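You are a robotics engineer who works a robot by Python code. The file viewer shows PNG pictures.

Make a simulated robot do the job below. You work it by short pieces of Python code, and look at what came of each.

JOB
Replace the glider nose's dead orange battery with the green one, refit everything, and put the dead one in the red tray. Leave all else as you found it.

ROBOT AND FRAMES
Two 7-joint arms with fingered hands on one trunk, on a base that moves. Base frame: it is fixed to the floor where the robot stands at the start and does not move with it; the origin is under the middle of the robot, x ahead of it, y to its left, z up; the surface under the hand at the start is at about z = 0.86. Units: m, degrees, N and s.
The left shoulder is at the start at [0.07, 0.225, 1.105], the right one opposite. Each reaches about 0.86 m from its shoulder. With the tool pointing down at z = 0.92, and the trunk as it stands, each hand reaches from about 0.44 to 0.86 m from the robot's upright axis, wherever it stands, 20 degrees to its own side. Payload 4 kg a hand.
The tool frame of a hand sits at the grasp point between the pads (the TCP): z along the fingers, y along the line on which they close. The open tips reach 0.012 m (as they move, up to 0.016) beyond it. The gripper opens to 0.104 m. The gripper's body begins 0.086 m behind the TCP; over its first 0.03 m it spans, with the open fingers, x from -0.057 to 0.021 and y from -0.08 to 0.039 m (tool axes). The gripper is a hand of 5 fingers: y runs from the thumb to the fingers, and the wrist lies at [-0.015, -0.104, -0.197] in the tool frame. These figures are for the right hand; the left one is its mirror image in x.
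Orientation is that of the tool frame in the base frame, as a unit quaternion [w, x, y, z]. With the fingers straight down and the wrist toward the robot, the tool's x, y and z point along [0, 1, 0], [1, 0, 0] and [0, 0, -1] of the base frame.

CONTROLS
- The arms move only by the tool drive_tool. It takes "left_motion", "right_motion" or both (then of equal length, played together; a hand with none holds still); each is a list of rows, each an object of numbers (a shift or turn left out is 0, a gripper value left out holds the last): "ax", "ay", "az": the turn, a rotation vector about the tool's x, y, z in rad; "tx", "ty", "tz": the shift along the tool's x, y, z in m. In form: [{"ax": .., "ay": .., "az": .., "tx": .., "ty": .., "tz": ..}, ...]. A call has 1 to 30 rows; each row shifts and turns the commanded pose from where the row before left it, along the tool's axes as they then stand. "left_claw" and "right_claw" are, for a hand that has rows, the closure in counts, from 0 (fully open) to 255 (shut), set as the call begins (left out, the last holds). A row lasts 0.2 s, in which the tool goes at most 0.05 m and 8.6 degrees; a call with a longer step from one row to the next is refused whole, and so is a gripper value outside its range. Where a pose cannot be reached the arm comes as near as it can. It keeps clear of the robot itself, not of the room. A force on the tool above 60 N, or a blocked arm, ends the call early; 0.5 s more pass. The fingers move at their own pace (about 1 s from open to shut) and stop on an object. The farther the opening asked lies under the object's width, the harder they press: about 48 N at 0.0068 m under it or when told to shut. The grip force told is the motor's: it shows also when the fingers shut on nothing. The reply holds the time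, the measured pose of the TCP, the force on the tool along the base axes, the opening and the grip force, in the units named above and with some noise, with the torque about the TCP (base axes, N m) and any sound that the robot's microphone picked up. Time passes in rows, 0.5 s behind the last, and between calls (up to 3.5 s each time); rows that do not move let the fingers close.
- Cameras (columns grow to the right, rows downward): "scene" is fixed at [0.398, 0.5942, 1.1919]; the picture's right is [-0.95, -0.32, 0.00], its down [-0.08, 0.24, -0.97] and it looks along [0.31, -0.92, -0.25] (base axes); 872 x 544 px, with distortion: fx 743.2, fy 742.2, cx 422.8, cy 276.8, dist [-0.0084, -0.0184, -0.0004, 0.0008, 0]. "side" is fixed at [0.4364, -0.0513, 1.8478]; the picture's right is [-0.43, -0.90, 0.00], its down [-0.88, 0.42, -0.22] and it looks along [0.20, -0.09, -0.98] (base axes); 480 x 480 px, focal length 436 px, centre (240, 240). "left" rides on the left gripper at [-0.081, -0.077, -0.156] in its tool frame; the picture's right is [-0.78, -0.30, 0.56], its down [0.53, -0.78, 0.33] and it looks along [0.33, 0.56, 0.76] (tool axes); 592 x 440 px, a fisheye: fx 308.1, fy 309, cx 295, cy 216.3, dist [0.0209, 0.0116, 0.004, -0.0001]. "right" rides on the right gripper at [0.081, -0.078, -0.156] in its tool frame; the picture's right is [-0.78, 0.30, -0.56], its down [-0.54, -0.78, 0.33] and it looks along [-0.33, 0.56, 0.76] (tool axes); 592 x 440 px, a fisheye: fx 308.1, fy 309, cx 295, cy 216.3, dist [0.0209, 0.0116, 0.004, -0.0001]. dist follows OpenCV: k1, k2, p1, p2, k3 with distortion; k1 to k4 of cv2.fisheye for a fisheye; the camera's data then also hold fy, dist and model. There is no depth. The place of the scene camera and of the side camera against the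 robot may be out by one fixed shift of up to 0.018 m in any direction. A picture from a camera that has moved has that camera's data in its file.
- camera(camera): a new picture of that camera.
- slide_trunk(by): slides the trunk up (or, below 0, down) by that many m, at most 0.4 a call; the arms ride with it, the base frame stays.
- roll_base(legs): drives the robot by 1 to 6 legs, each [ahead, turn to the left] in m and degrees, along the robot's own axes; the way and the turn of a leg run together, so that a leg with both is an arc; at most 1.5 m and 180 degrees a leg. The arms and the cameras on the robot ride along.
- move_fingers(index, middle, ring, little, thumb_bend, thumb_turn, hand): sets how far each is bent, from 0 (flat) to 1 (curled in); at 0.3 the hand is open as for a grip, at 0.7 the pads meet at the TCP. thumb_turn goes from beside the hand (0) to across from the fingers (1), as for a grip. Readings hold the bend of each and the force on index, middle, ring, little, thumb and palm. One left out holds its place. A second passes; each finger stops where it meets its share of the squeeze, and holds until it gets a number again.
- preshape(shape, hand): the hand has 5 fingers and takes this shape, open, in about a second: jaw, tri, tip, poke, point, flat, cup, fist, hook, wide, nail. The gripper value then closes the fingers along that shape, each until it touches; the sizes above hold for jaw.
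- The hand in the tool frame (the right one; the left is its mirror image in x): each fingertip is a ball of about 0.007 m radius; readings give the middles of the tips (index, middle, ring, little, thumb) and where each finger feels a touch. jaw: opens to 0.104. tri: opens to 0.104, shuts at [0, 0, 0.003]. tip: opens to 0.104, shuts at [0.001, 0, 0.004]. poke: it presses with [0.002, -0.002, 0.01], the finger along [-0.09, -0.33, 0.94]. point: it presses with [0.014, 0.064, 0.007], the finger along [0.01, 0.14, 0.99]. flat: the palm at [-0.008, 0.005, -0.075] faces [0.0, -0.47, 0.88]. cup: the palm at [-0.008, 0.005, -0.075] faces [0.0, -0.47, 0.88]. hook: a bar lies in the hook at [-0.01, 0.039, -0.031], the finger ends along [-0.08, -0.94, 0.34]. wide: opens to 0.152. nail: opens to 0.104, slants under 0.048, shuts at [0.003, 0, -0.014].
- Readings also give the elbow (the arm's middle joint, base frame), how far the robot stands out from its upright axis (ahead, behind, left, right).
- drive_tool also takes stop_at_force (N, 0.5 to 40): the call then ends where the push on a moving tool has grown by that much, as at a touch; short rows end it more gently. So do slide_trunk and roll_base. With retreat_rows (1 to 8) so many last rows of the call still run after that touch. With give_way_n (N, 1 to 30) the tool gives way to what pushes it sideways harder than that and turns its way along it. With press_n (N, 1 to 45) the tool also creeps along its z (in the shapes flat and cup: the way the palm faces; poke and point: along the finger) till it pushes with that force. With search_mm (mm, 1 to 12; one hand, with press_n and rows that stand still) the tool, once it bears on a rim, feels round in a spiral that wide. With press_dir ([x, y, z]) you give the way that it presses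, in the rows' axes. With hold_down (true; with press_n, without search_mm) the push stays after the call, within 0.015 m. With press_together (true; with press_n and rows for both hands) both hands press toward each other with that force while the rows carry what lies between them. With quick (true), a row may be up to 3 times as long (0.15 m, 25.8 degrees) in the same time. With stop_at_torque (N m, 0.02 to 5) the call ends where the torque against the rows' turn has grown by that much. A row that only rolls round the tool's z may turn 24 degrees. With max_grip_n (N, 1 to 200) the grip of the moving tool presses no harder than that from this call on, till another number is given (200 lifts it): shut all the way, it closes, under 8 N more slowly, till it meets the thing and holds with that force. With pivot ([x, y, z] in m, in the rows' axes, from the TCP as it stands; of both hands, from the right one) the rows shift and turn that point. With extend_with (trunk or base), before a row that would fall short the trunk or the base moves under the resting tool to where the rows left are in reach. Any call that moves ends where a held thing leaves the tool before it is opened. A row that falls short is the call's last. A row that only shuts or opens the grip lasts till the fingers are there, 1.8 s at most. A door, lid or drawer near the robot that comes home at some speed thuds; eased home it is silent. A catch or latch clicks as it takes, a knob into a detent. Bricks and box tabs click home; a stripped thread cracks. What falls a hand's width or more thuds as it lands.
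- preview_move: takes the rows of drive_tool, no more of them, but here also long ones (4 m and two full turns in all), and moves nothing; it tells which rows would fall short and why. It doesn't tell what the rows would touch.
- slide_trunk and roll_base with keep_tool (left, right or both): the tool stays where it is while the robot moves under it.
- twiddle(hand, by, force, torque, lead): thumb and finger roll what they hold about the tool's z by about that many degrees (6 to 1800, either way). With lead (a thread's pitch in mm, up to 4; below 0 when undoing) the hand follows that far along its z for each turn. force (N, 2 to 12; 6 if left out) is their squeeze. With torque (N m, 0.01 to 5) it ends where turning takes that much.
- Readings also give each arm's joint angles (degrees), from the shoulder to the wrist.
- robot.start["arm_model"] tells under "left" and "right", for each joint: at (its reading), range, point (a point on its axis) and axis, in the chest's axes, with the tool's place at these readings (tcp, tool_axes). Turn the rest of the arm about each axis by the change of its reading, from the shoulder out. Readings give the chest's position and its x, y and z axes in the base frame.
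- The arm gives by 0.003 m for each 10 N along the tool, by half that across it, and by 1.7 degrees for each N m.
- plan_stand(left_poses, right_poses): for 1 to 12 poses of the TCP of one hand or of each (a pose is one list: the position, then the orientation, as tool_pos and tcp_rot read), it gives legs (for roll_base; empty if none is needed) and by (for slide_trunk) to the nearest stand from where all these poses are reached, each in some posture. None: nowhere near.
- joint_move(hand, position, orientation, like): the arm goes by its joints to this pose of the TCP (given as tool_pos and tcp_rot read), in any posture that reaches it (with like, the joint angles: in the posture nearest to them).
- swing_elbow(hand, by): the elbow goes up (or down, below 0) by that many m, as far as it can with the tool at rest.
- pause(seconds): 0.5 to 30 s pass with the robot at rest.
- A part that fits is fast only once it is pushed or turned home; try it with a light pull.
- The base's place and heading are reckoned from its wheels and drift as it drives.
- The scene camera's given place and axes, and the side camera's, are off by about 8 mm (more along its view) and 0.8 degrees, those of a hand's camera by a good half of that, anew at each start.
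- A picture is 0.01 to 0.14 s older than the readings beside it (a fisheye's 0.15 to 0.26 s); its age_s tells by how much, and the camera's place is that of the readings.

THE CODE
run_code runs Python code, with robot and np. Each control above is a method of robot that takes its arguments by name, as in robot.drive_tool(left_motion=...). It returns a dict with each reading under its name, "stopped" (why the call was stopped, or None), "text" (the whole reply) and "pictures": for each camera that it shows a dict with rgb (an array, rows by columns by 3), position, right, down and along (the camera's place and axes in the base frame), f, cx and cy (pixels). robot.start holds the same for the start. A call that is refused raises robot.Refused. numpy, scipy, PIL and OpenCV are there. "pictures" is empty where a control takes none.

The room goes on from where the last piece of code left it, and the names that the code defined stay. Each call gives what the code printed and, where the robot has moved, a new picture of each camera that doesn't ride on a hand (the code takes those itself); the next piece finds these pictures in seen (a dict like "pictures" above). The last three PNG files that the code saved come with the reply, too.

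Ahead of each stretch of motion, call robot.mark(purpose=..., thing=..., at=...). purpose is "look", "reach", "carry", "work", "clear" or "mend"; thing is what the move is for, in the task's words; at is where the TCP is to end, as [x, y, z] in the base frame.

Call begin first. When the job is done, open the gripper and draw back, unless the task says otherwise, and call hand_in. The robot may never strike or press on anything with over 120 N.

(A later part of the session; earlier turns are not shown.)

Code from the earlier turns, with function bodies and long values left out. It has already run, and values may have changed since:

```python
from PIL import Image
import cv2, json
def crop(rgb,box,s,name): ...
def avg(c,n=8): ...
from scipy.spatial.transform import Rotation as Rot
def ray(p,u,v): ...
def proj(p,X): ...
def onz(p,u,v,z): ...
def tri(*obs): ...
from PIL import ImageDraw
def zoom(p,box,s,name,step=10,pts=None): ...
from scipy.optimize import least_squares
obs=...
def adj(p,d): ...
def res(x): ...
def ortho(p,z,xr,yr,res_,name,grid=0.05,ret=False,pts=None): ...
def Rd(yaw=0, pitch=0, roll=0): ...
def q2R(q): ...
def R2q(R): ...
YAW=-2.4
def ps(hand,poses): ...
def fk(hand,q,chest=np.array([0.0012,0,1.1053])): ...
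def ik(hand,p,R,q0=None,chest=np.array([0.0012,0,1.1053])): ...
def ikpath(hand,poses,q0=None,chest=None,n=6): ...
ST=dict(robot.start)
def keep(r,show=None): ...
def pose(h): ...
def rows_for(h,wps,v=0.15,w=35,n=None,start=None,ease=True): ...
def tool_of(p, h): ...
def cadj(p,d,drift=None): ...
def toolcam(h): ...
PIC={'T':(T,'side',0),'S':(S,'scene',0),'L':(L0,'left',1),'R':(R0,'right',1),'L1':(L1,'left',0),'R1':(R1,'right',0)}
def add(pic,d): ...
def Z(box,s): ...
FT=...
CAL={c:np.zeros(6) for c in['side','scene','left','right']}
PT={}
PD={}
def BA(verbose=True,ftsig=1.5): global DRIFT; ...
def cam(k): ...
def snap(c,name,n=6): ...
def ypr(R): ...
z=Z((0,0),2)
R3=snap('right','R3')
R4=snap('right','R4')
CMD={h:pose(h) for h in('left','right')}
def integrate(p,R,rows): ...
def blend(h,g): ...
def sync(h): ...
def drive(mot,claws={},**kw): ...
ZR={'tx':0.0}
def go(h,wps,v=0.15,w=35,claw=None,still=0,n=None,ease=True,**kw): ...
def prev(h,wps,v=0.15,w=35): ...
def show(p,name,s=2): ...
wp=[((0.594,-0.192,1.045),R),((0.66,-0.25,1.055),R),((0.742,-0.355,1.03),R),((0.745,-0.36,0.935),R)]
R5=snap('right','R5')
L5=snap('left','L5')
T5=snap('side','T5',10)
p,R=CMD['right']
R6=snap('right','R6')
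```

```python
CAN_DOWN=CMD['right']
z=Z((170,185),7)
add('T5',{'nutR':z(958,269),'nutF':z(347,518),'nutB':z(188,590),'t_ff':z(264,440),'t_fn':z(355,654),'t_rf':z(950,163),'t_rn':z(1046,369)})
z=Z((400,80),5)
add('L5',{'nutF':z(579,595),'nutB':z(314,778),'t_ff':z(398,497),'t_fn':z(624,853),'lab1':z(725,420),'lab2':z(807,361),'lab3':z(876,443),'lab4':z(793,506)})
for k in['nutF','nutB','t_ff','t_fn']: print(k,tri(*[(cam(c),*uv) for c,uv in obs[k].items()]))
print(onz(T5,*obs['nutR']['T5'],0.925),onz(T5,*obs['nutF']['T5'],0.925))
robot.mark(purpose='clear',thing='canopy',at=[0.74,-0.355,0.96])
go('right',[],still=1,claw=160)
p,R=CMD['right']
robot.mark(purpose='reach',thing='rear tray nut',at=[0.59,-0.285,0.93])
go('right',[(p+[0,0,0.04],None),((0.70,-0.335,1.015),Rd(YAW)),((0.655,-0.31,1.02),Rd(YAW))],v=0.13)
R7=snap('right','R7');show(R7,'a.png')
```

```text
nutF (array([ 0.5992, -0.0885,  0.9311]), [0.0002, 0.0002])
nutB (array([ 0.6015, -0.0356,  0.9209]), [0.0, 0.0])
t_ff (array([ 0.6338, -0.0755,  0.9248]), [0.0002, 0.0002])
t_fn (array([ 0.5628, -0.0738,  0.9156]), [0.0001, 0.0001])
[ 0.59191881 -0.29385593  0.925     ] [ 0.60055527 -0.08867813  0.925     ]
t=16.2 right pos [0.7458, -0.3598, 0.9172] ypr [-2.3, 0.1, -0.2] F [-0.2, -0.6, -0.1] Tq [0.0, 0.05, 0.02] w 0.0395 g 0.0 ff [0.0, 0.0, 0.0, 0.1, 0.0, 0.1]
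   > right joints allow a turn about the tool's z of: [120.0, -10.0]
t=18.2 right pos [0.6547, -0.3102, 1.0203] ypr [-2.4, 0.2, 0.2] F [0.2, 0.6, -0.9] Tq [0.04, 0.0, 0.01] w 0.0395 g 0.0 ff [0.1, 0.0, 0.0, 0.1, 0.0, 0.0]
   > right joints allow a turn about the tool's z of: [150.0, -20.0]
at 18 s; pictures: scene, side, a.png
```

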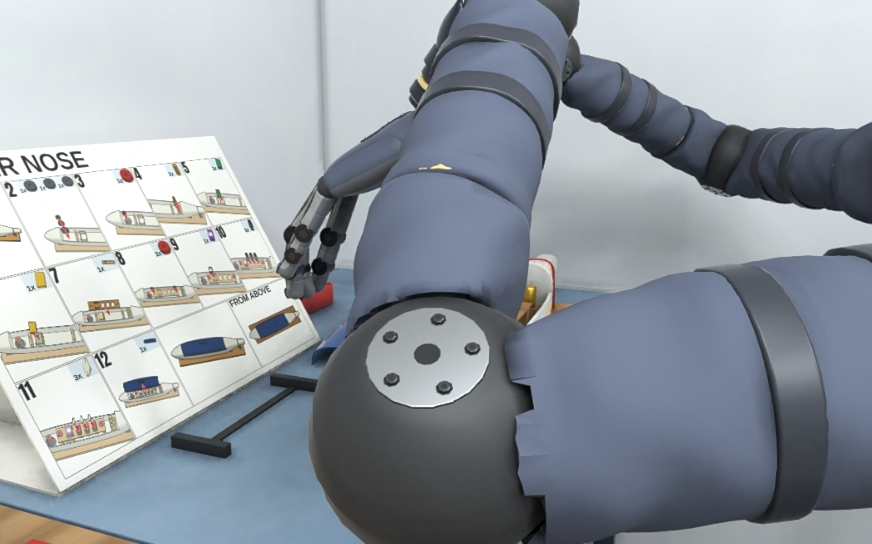

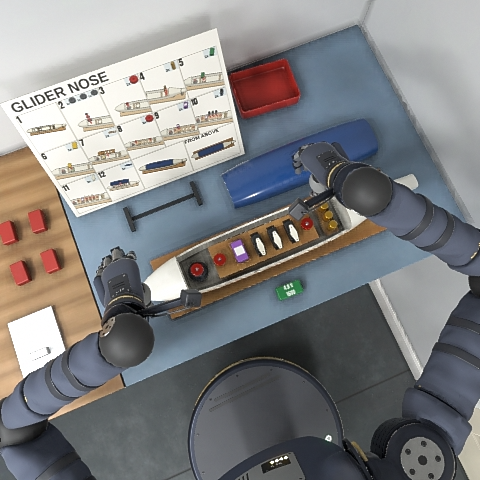

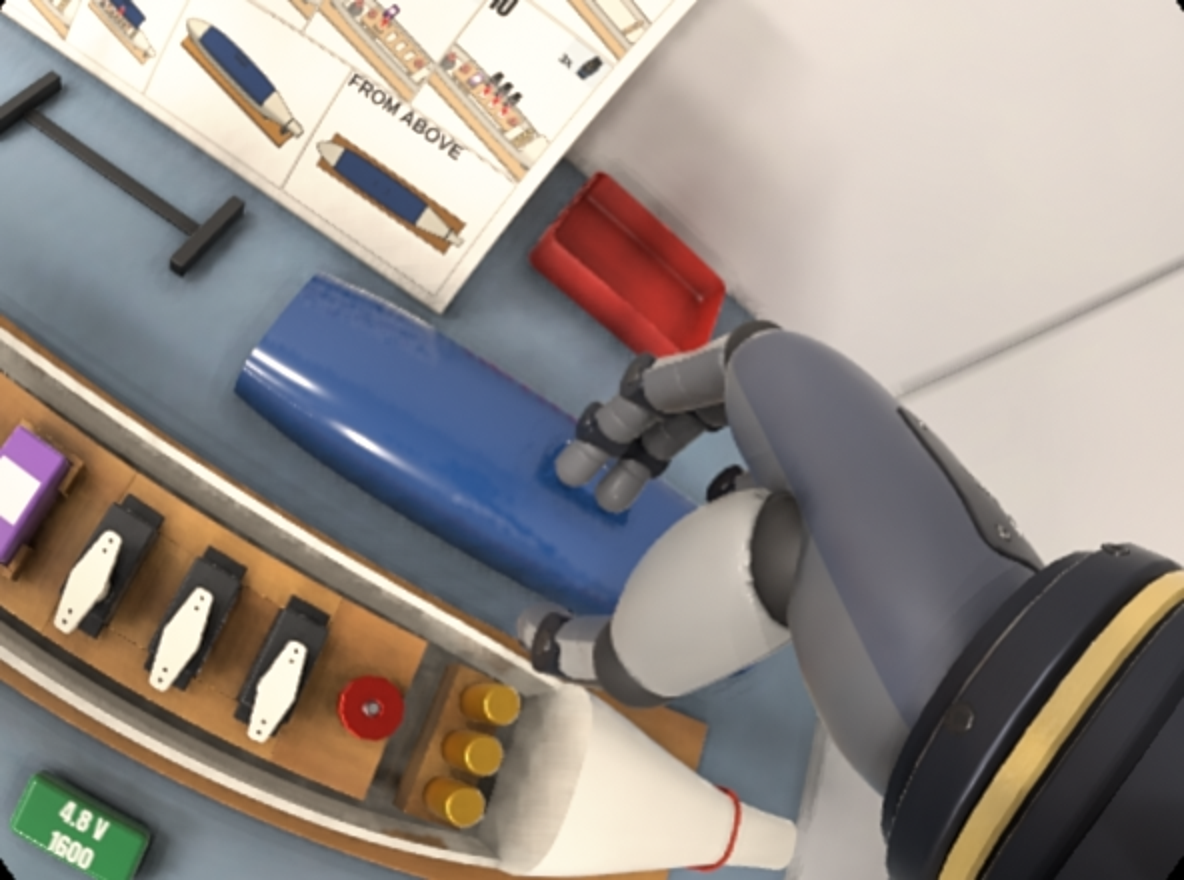

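```python
zoom(R7,(0,200,280,440),5,'a.png',10)
keep(robot.preshape(shape='tip',hand='right'),'right');print(ST['right_fingertips'])
go('right',[((0.60,-0.296,1.0),Rd(YAW)),((0.592,-0.294,0.975),Rd(YAW))],v=0.1,claw=150)
print(ST['right_fingertips'])
R8=snap('right','R8');show(R8,'c.png')
tp,tR=pose('right')
zoom(R8,(60,150,340,400),5,'b.png',10,pts=list(proj(R8,tp+np.array(ST['right_fingertips'])@tR.T)))
```

```text
t=19.1 right pos [0.6551, -0.3101, 1.0203] ypr [-2.4, -0.0, 0.3] F [-0.3, 0.0, -0.4] Tq [0.01, 0.0, 0.02] w 0.0982 g 0.1 ff [0.0, 0.1, 0.1, 0.1, 0.0, 0.0]
[[0.0006, 0.059, 0.0018], [-0.0087, -0.0036, -0.045], [-0.0253, -0.0071, -0.055], [-0.0363, -0.0078, -0.0621], [0.0013, -0.059, 0.0026]]
t=20.9 right pos [0.5912, -0.2938, 0.9753] ypr [-2.4, -0.2, 0.1] F [-0.6, 0.5, 0.0] Tq [0.03, 0.01, 0.03] w 0.0427 g 0.1 ff [0.1, 0.0, 0.1, 0.0, 0.0, 0.0]
   > right joints allow a turn about the tool's z of: [310.0, -30.0]
[[0.0, 0.0281, 0.0042], [-0.0087, -0.0036, -0.0468], [-0.0252, -0.0082, -0.0554], [-0.0363, -0.0078, -0.0621], [0.0002, -0.0297, 0.0033]]
at 21 s; pictures: scene, side, a.png, c.png, b.png
```

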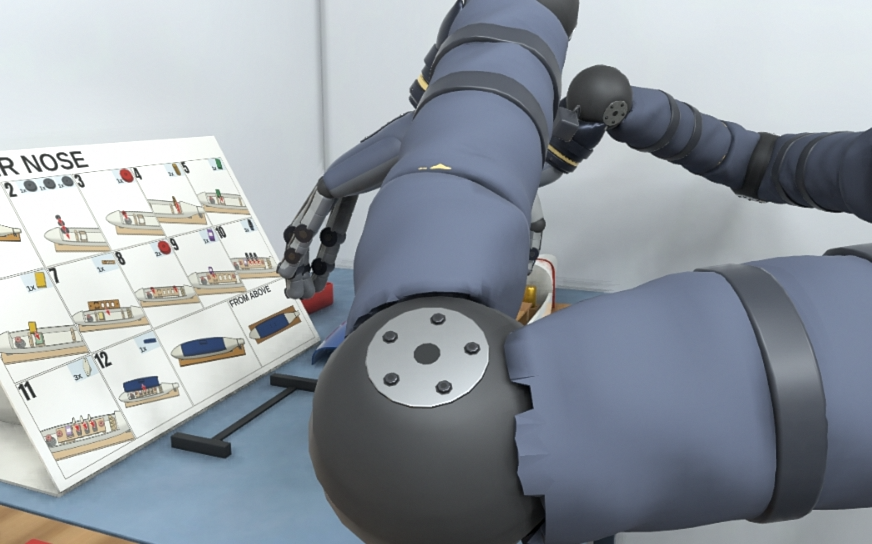

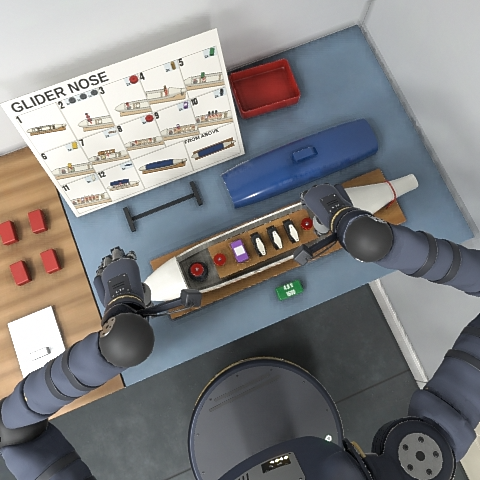

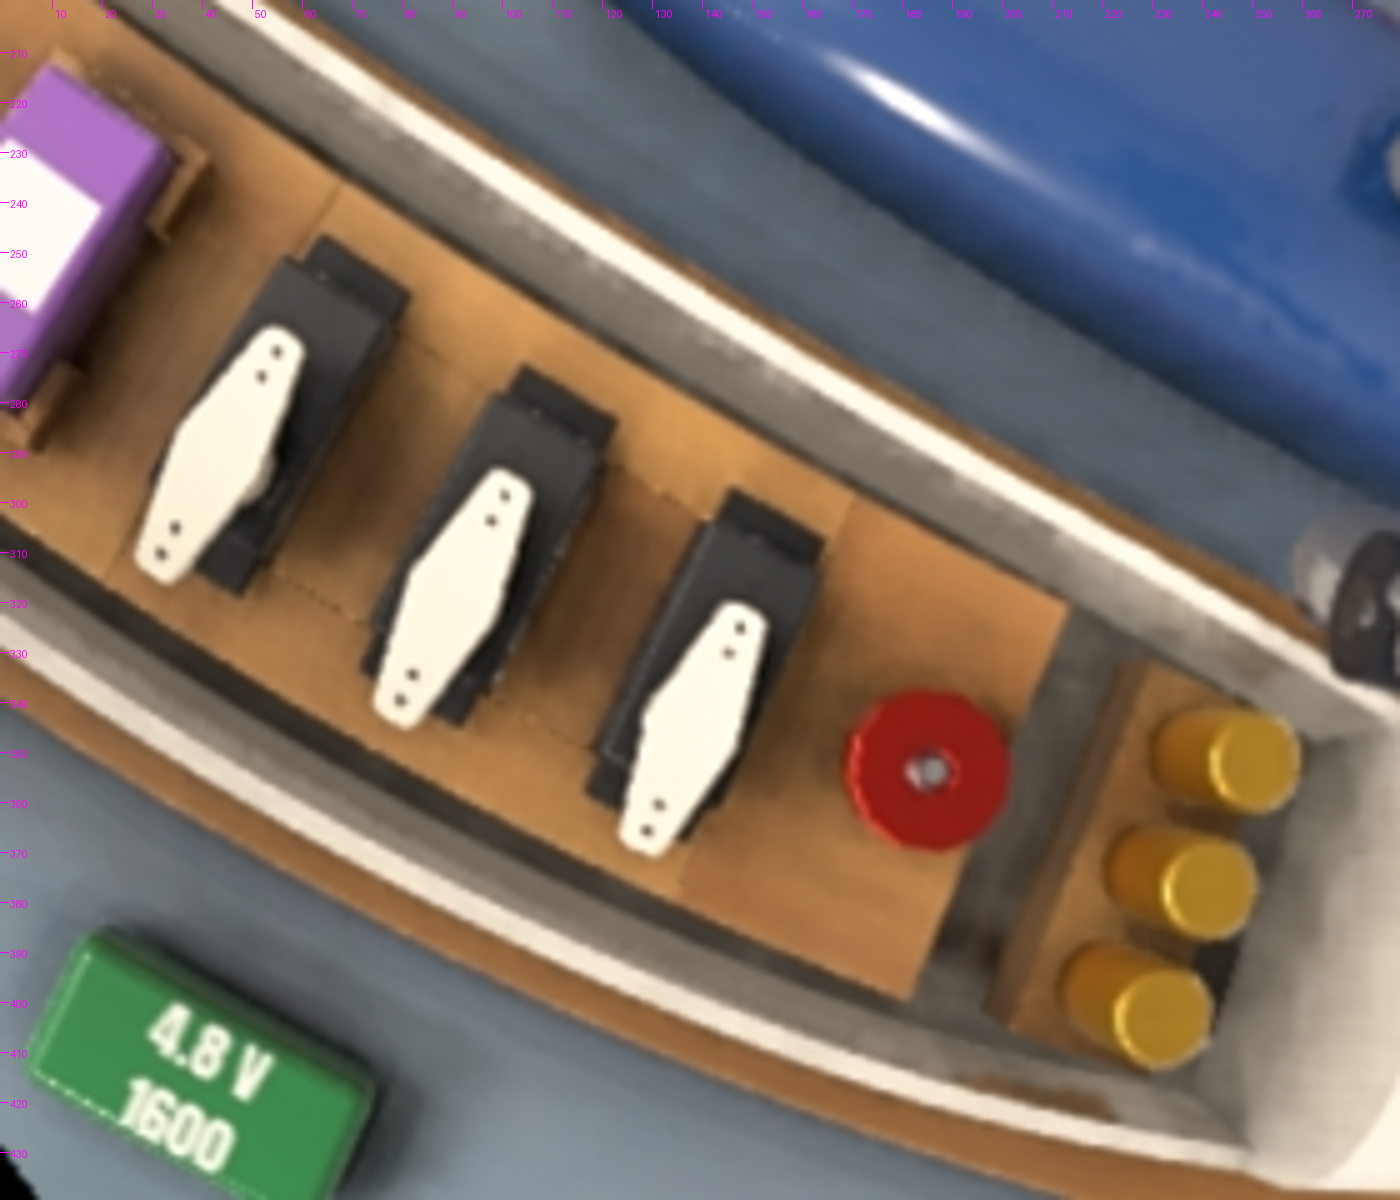

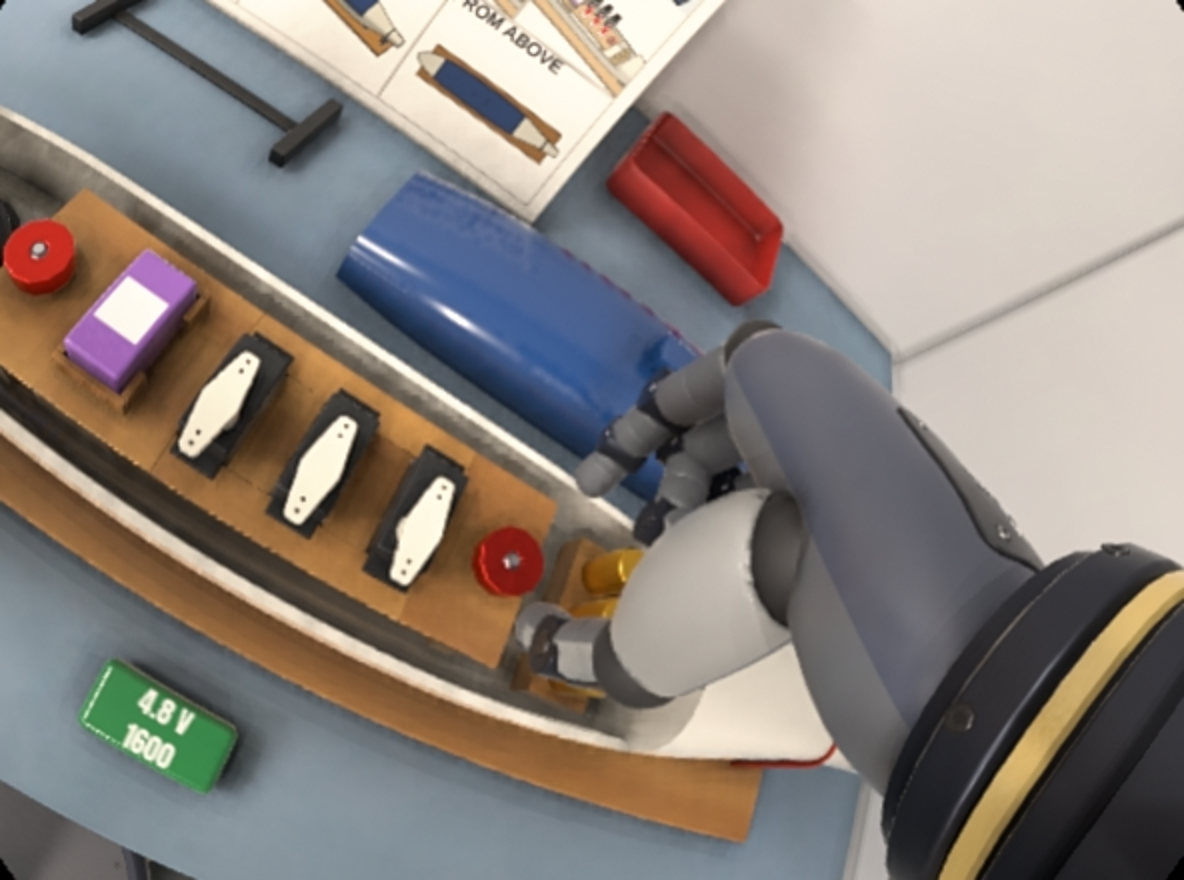

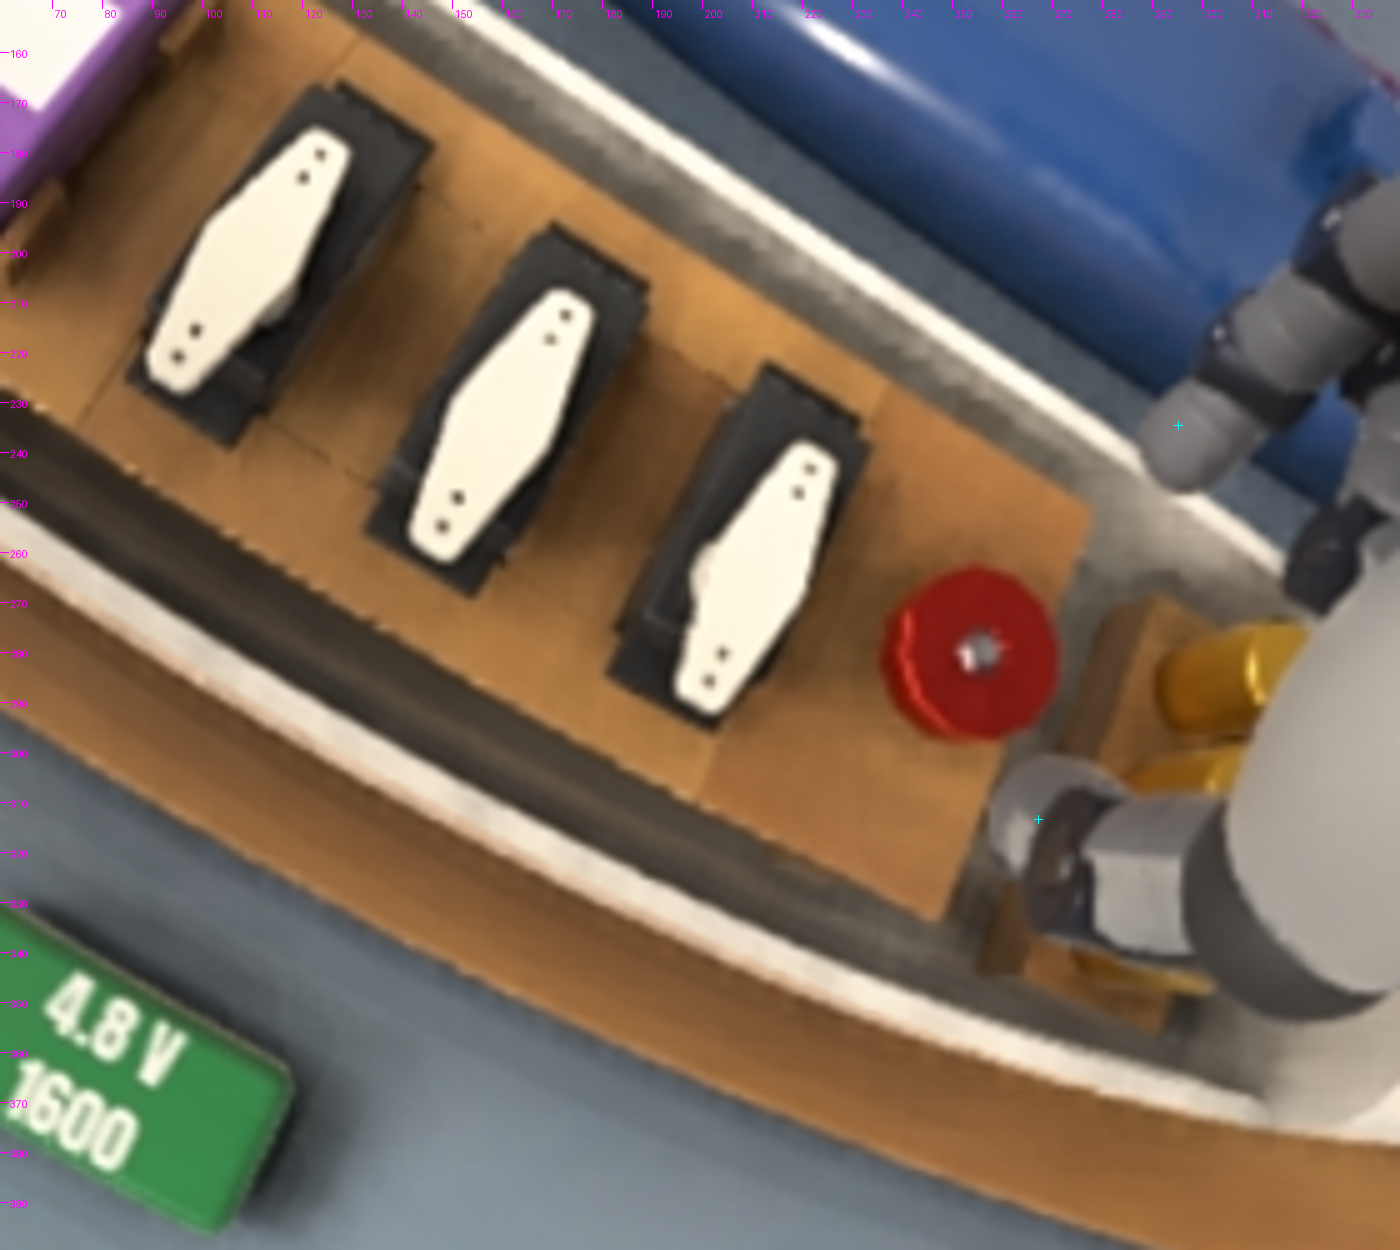

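```python
z=Z((0,200),5)
add('R7',{'nutR':z(932,770),'t_rf':z(1068,606),'t_rn':z(908,1000),'h1a':z(277,351),'h1b':z(160,553),'h2a':z(505,495),'h2b':z(400,700),'h3a':z(741,627),'h3b':z(647,831),'lab2':z(102,209),'lab3':z(33,313),'lab1':z(9,139),
 'g_nf':z(95,931),'g_tf':z(375,1087),'g_nn':z(27,1069),'slugF':z(1255,762)})
z=Z((60,150),5)
add('R8',{'nutR':z(984,651),'t_rf':z(1092,514),'t_rn':z(941,920),'h1a':z(320,154),'h1b':z(178,356),'h2a':z(566,315),'h2b':z(442,526),'h3a':z(811,468),'h3b':z(709,681),'g_tf':z(293,1083),'g_tn':z(215,1238)})
# label corners named as in L5: lab1 front-far, lab2 rear-far, lab3 rear-near, lab4 front-near
zoom(R8,(0,0,280,210),5,'a.png',10)
zoom(R7,(0,20,280,180),5,'b.png',10)
zoom(R8,(230,250,280,310),16,'c.png',5)
```

```text
at 21 s; pictures: a.png, b.png, c.png
```

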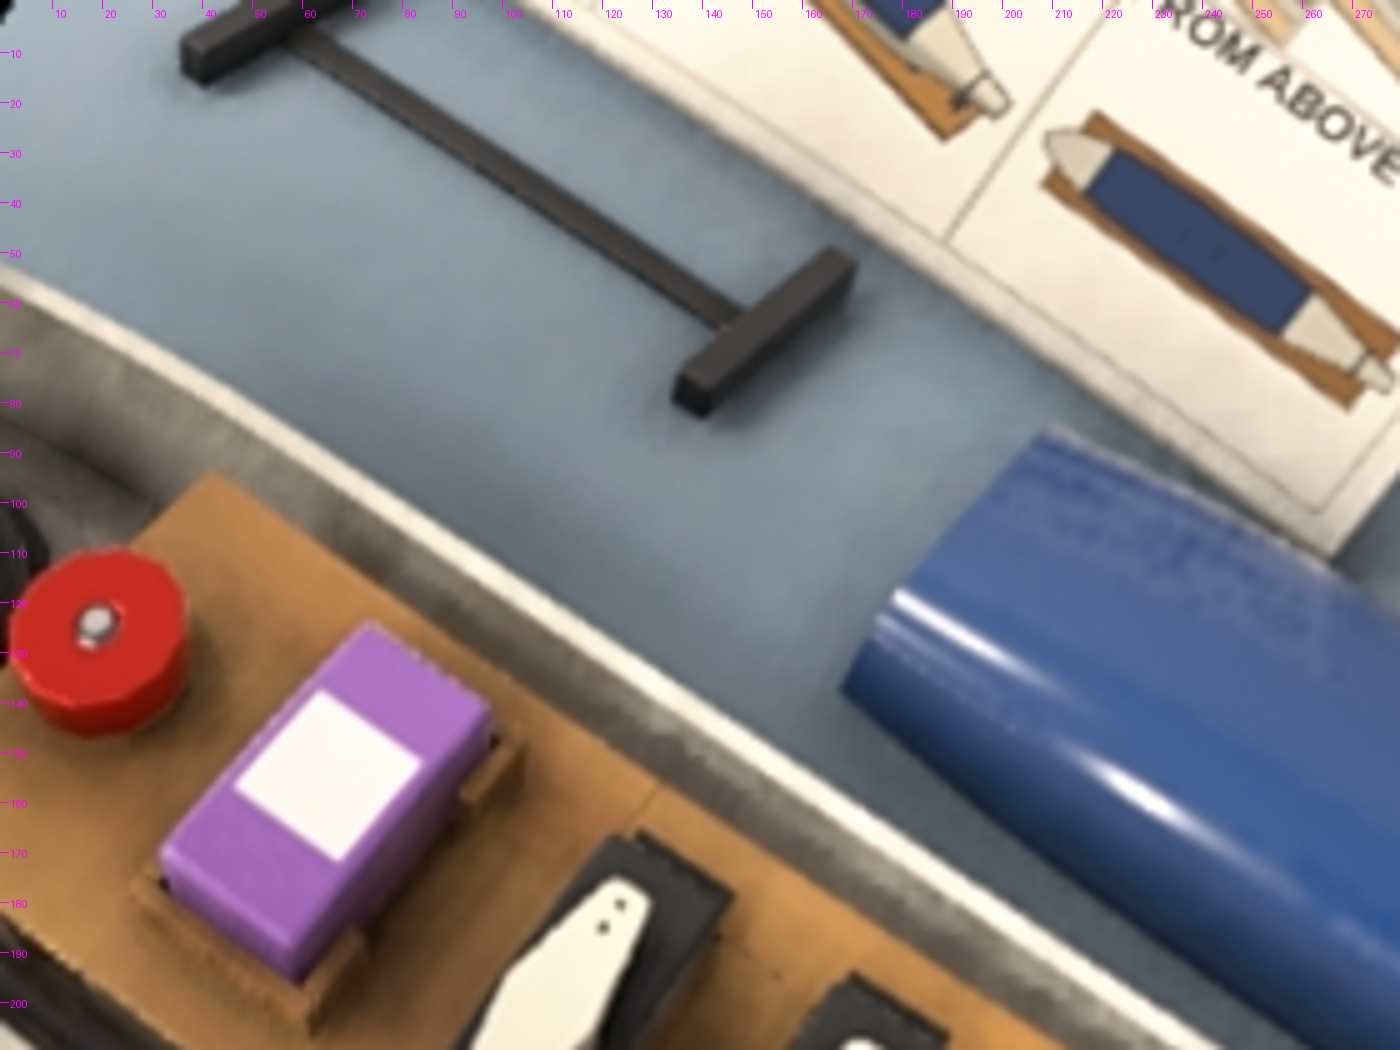

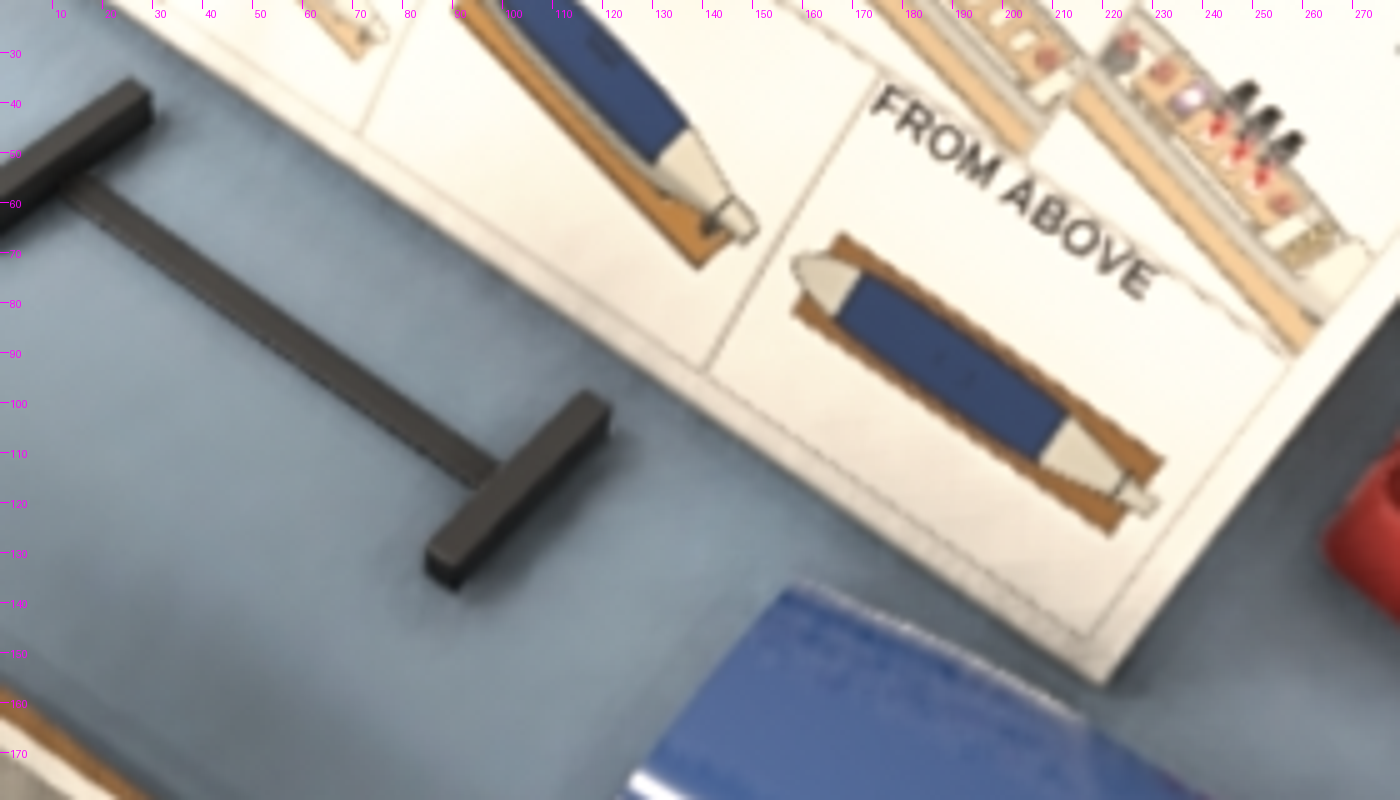

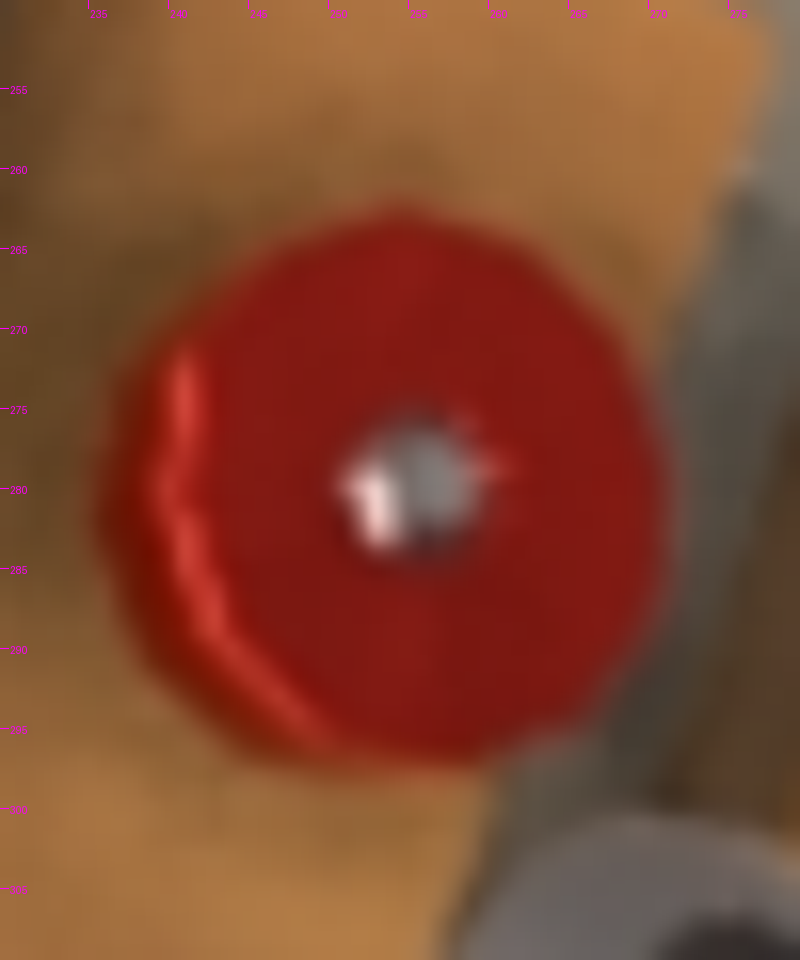

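```python
z=Z((0,0),5)
add('R8',{'nutF':z(96,621),'t_ff':z(212,469),'lab1':z(323,688),'lab2':z(423,764),'lab3':z(338,862),'lab4':z(233,787),'s_nn':z(191,42),'s_tf':z(846,256),'s_tn':z(691,379),'ib_r':z(1335,560),'nutR':(256.3,279.7)})
z=Z((0,20),5)
add('R7',{'s_nf':z(141,85),'s_tf':z(598,398),'s_tn':z(440,555),'ib_r':z(1102,688)})
FT.append(('right',[0.0,0.0281,0.0042],(296.5,237.5)))
FT+= [('right',[0.0094,0.0275,0.0041],(286.7,231)),('right',[-0.0084,0.0281,0.0041],(307,244.5))]
BA()
R7=cam('R7');R8=cam('R8');L5=cam('L5');T5=cam('T5')
```

```text
cost 53.09838894807374 n 185 drift [-0.003  -0.0002 -0.0001]
side [ 0.0098  0.0072  0.0048  0.0066 -0.0022 -0.0081]
scene [ 0.0156  0.0109  0.0162  0.0062 -0.013  -0.0045]
left [ 0.0016 -0.0025  0.0041 -0.0038 -0.0019  0.0018]
right [ 0.0029 -0.0004 -0.0003 -0.0051  0.0037 -0.0004]
wood_nn [0.5325 0.059  0.8679] {}
wood_nf [0.6722 0.0543 0.8675] {}
can_fn [ 0.5563 -0.002   0.9229] {}
b_ff [ 0.6039 -0.17    0.9813] {}
b_fn [ 0.5849 -0.1693  0.9819] {'L': [1.6, -0.8]}
b_rf [ 0.6017 -0.2152  0.9795] {}
b_rn [ 0.5828 -0.2143  0.9793] {'L': [-1.5, 0.5]}
s_nf [0.8143 0.0592 0.8691] {}
s_nn [0.7547 0.0604 0.8694] {}
s_tf [ 0.8083 -0.1067  0.8682] {}
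s_tn [ 0.7483 -0.1044  0.8689] {}
ib_r [ 0.8229 -0.2532  0.8608] {}
g_nf [ 0.4973 -0.1763  0.8656] {}
g_tf [ 0.4937 -0.2324  0.8658] {}
g_tn [ 0.4661 -0.2299  0.8709] {}
g_nn [ 0.4698 -0.1744  0.8693] {}
nutR [ 0.5903 -0.2911  0.9357] {}
nutF [ 0.5982 -0.0881  0.9353] {}
nutB [ 0.6003 -0.0358  0.9252] {}
t_ff [ 0.6343 -0.0762  0.9238] {}
t_fn [ 0.5623 -0.0737  0.9192] {}
t_rf [ 0.6256 -0.3069  0.9214] {}
t_rn [ 0.5538 -0.3038  0.9231] {}
lab1 [ 0.6057 -0.1251  0.9412] {}
lab2 [ 0.6049 -0.1435  0.9412] {}
lab3 [ 0.5871 -0.1427  0.9415] {}
lab4 [ 0.5876 -0.1243  0.9411] {}
h1a [ 0.6007 -0.1782  0.9465] {}
h1b [ 0.5685 -0.1771  0.947 ] {}
h2a [ 0.5992 -0.2164  0.9468] {}
h2b [ 0.567  -0.2151  0.9465] {}
h3a [ 0.5977 -0.2544  0.9468] {}
h3b [ 0.5655 -0.2532  0.9468] {}
at 21 s; pictures: none, as the robot has not moved
```

```python
def circ(c,r,z,n=24): 
    a=np.linspace(0,2*np.pi,n,endpoint=False);return np.stack([c[0]+r*np.cos(a),c[1]+r*np.sin(a),np.full(n,z)],1)
def zoomdots(p,box,s,name,sets):
    im=Image.fromarray(p['rgb']).crop(box);im=im.resize((int(im.width*s),int(im.height*s)),Image.BICUBIC);d=ImageDraw.Draw(im)
    for X,col in sets:
        for u,v in proj(p,X):
            x=(u+.5-box[0])*s;y=(v+.5-box[1])*s;d.ellipse([x-2,y-2,x+2,y+2],fill=col)
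    if name: im.save(name)
    return im
def side_by_side(ims,name):
    W=sum(i.width for i in ims);H=max(i.height for i in ims);o=Image.new('RGB',(W,H));x=0
    for i in ims:o.paste(i,(x,0));x+=i.width
    o.save(name)
def around(p,X,r=28): 
    u,v=proj(p,X)[0].round().astype(int);return (u-r,v-r,u+r,v+r)
ims=[]
for p,k in((R8,'nutF'),(R8,'nutR'),(L5,'nutF')):
    c=PT[k];ims.append(zoomdots(p,around(p,c),9,None,[(circ(c,0.013,0.933),'cyan'),(circ(c,0.013,0.923),'yellow')]))
side_by_side(ims,'a.png')
```

```text
at 21 s; pictures: a.png
```

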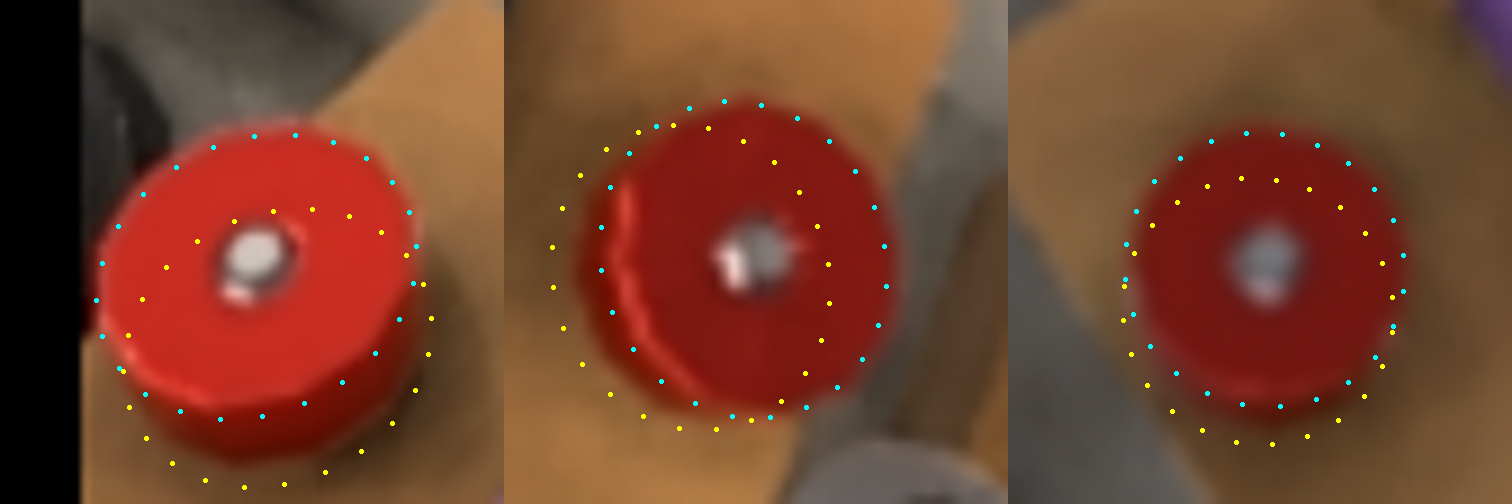

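```python
NR=np.array([0.5903,-0.2911]);NF=np.array([0.5982,-0.0881])
robot.mark(purpose='reach',thing='rear tray nut',at=[0.5903,-0.2911,0.9352])
go('right',[((NR[0]+0.0005,NR[1],0.955),Rd(YAW)),((NR[0]+0.0005,NR[1],0.9352),Rd(YAW))],v=0.05,claw=165)
R9=snap('right','R9')
tp,tR=pose('right');print(ST['right_fingertips'])
im1=zoomdots(R9,(235,220,335,340),7,None,[(circ(NR,0.013,0.935),'cyan'),(tp+np.array(ST['right_fingertips'])@tR.T,'lime')])
robot.mark(purpose='work',thing='rear tray nut',at=[0.5903,-0.2911,0.945])
r=keep(robot.twiddle(hand='right',by=-360,force=8,lead=-1.0),'right');sync('right')
R10=snap('right','R10')
tp,tR=pose('right');print(ST['right_fingertips'])
im2=zoomdots(R10,(235,220,335,340),7,None,[(circ(NR,0.013,0.935),'cyan'),(tp+np.array(ST['right_fingertips'])@tR.T,'lime')])
side_by_side([im1,im2],'a.png')
```

```text
t=22.4 right pos [0.5896, -0.291, 0.9391] ypr [-2.4, 0.1, 0.2] F [-0.7, 0.2, 7.1] Tq [-0.02, 0.14, -0.01] w 0.0356 g 0.0 ff [1.6, 0.1, 0.0, 0.0, 5.6, 0.0]
   > right joints allow a turn about the tool's z of: [310.0, -30.0]
[[-0.001, 0.0243, 0.004], [-0.0087, -0.0036, -0.0468], [-0.0241, -0.0071, -0.0552], [-0.0363, -0.0078, -0.0621], [0.0006, -0.026, 0.0029]]
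t=54.2 right pos [0.5896, -0.29, 0.9417] ypr [-2.4, -0.1, -0.4] F [-0.2, -0.6, 0.0] Tq [-0.07, 0.03, 0.0] w 0.03 g 0.1 ff [0.0, 0.1, 0.0, 0.0, 0.0, 0.1]
   > fingers rolled: -360.0
   > strokes: 3
[[0.0002, 0.0218, 0.0038], [-0.0075, -0.0032, -0.0481], [-0.0252, -0.0075, -0.0563], [-0.0368, -0.0089, -0.0624], [0.0002, -0.0224, 0.0028]]
at 54 s; pictures: scene, side, a.png
```

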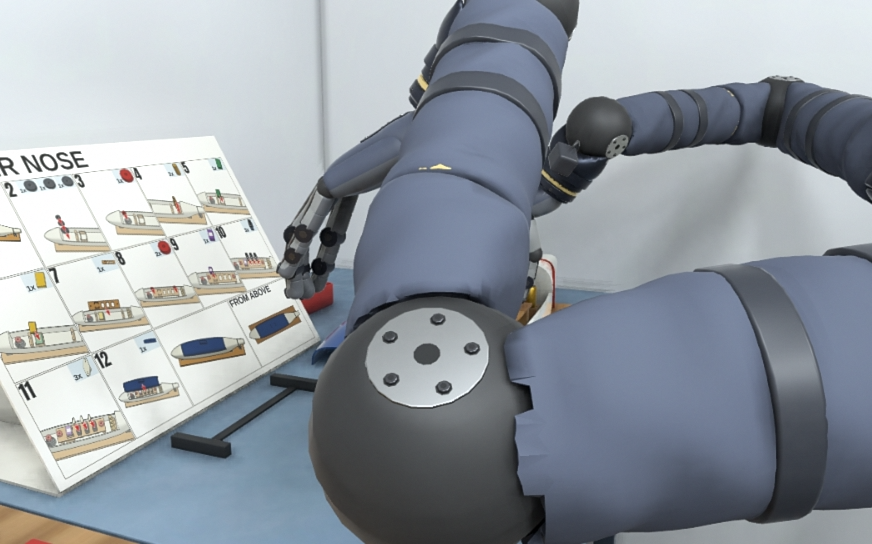

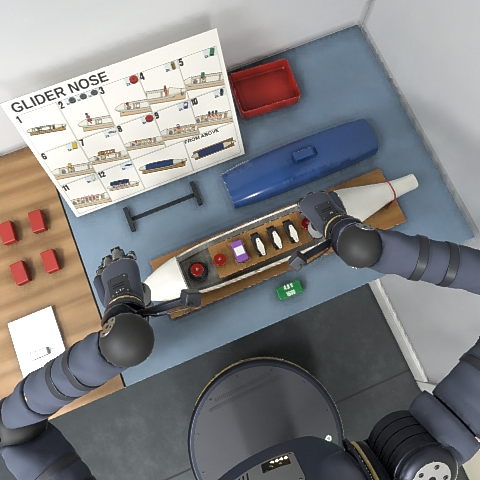

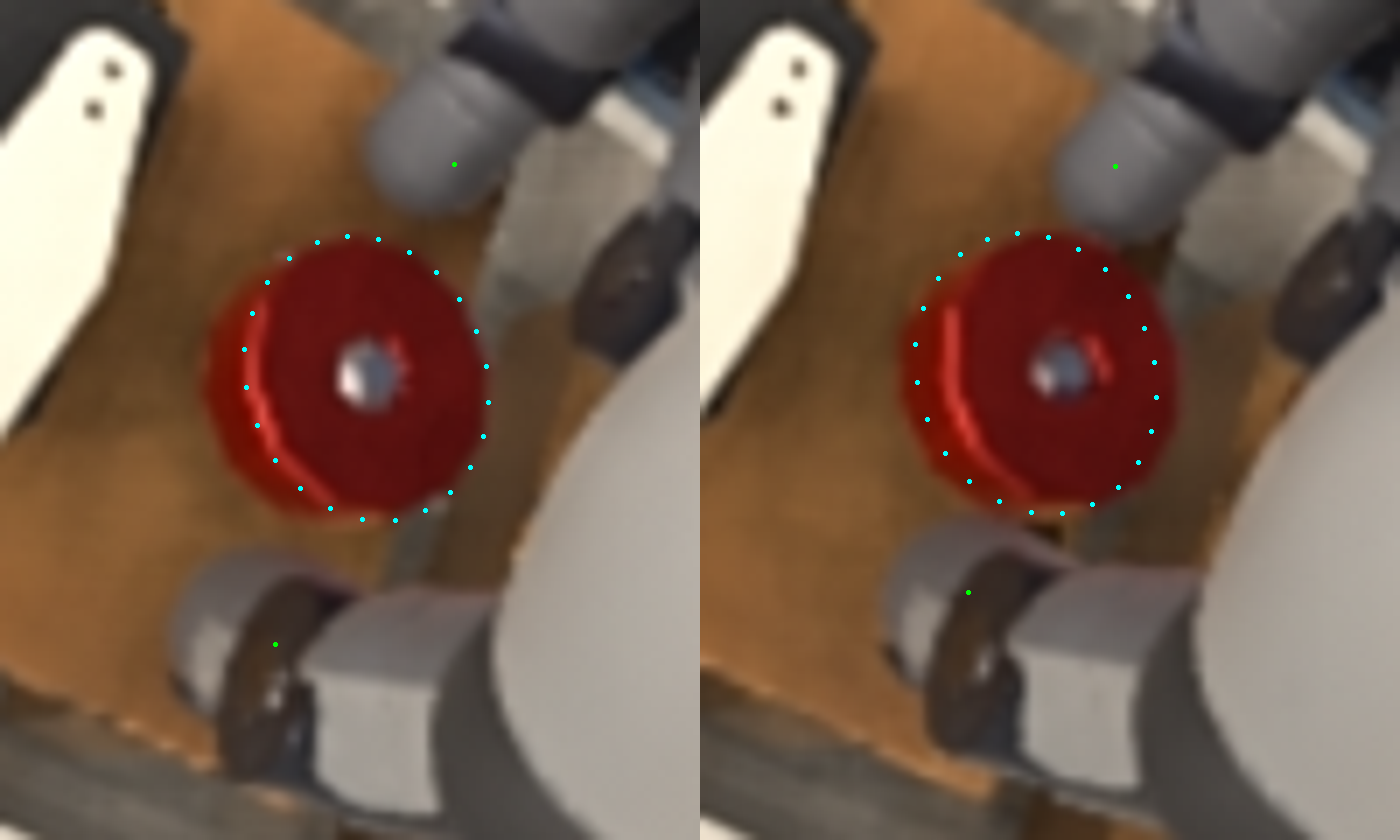

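```python
def dot(p,uv,r=3):
    g=p['rgb'].astype(float).mean(2);u,v=uv
    u0,v0=int(round(u)),int(round(v))
    w=cv2.GaussianBlur(g,(0,0),0.7)-cv2.medianBlur(g.astype(np.uint8),7)
    sub=w[v0-r:v0+r+1,u0-r:u0+r+1];j,i=np.unravel_index(sub.argmin(),sub.shape);u0+=i-r;v0+=j-r
    ww=np.clip(-w[v0-1:v0+2,u0-1:u0+2],0,None);yy,xx=np.mgrid[-1:2,-1:2]
    return (u0+(ww*xx).sum()/ww.sum(),v0+(ww*yy).sum()/ww.sum()),-sub.min()
def refine(name,uvs,sp=0.0007,sr=0.004):
    p,c,pre=PIC[name];ks=list(uvs);X=np.array([PT[k] for k in ks]);U=np.array([uvs[k] for k in ks])
    f=lambda e:np.r_[((proj(cadj(p,CAL[c]+e),X)-U)/0.4).ravel(),e[:3]/sp,e[3:]/sr]
    s=least_squares(f,np.zeros(6),x_scale=1e-3,loss='soft_l1');PD[name]=s.x
    print(name,'corr',s.x.round(4),'rms',np.sqrt(np.mean((s.fun[:-6]*0.4)**2)).round(2));return cam(name)
HK=['h1a','h1b','h2a','h2b','h3a','h3b']
def holes(name,keys=HK):
    p=cam(name);o={}
    for k in keys:
        uv=proj(p,PT[k])[0]
        if 6<uv[0]<585 and 6<uv[1]<433:
            q,s=dot(p,uv)
            if s>15:o[k]=q
    return o
for n_ in['R9','R10']:
    o=holes(n_);print({k:(np.array(v)-proj(cam(n_),PT[k])[0]).round(1).tolist() for k,v in o.items()});refine(n_,o)
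R9=cam('R9');R10=cam('R10')
ims=[zoomdots(p,around(p,np.r_[NR,0.935],27),10,None,[(circ(NR,0.013,z_),'cyan'),(circ(NR,0.013,z_-0.008),'yellow')]) for p,z_ in((R9,0.935),(R10,0.935),(R10,0.937))]
side_by_side(ims,'a.png');show(R10,'b.png')
print(ST['right_joint angles'],ST['right_elbow'])
```

```text
{'h1a': [0.8, -0.2], 'h1b': [0.8, 0.5], 'h2a': [0.5, 0.0], 'h2b': [0.6, -0.3], 'h3a': [0.2, 0.1], 'h3b': [0.4, -0.6]}
R9 corr [ 0.     -0.     -0.0006 -0.0004 -0.0005 -0.0001] rms 0.23
{'h1a': [2.6, -0.9], 'h1b': [2.9, -0.2], 'h2a': [2.5, -0.9], 'h2b': [3.1, -0.6], 'h3a': [1.9, -0.4], 'h3b': [2.1, 0.1]}
R10 corr [-0.0007 -0.     -0.0004 -0.001  -0.003  -0.002 ] rms 0.37
[117.4, 70.4, -114.7, 124.2, -114.2, 66.4, -118.1] [0.2801, -0.5304, 1.1576]
at 54 s; pictures: a.png, b.png
```

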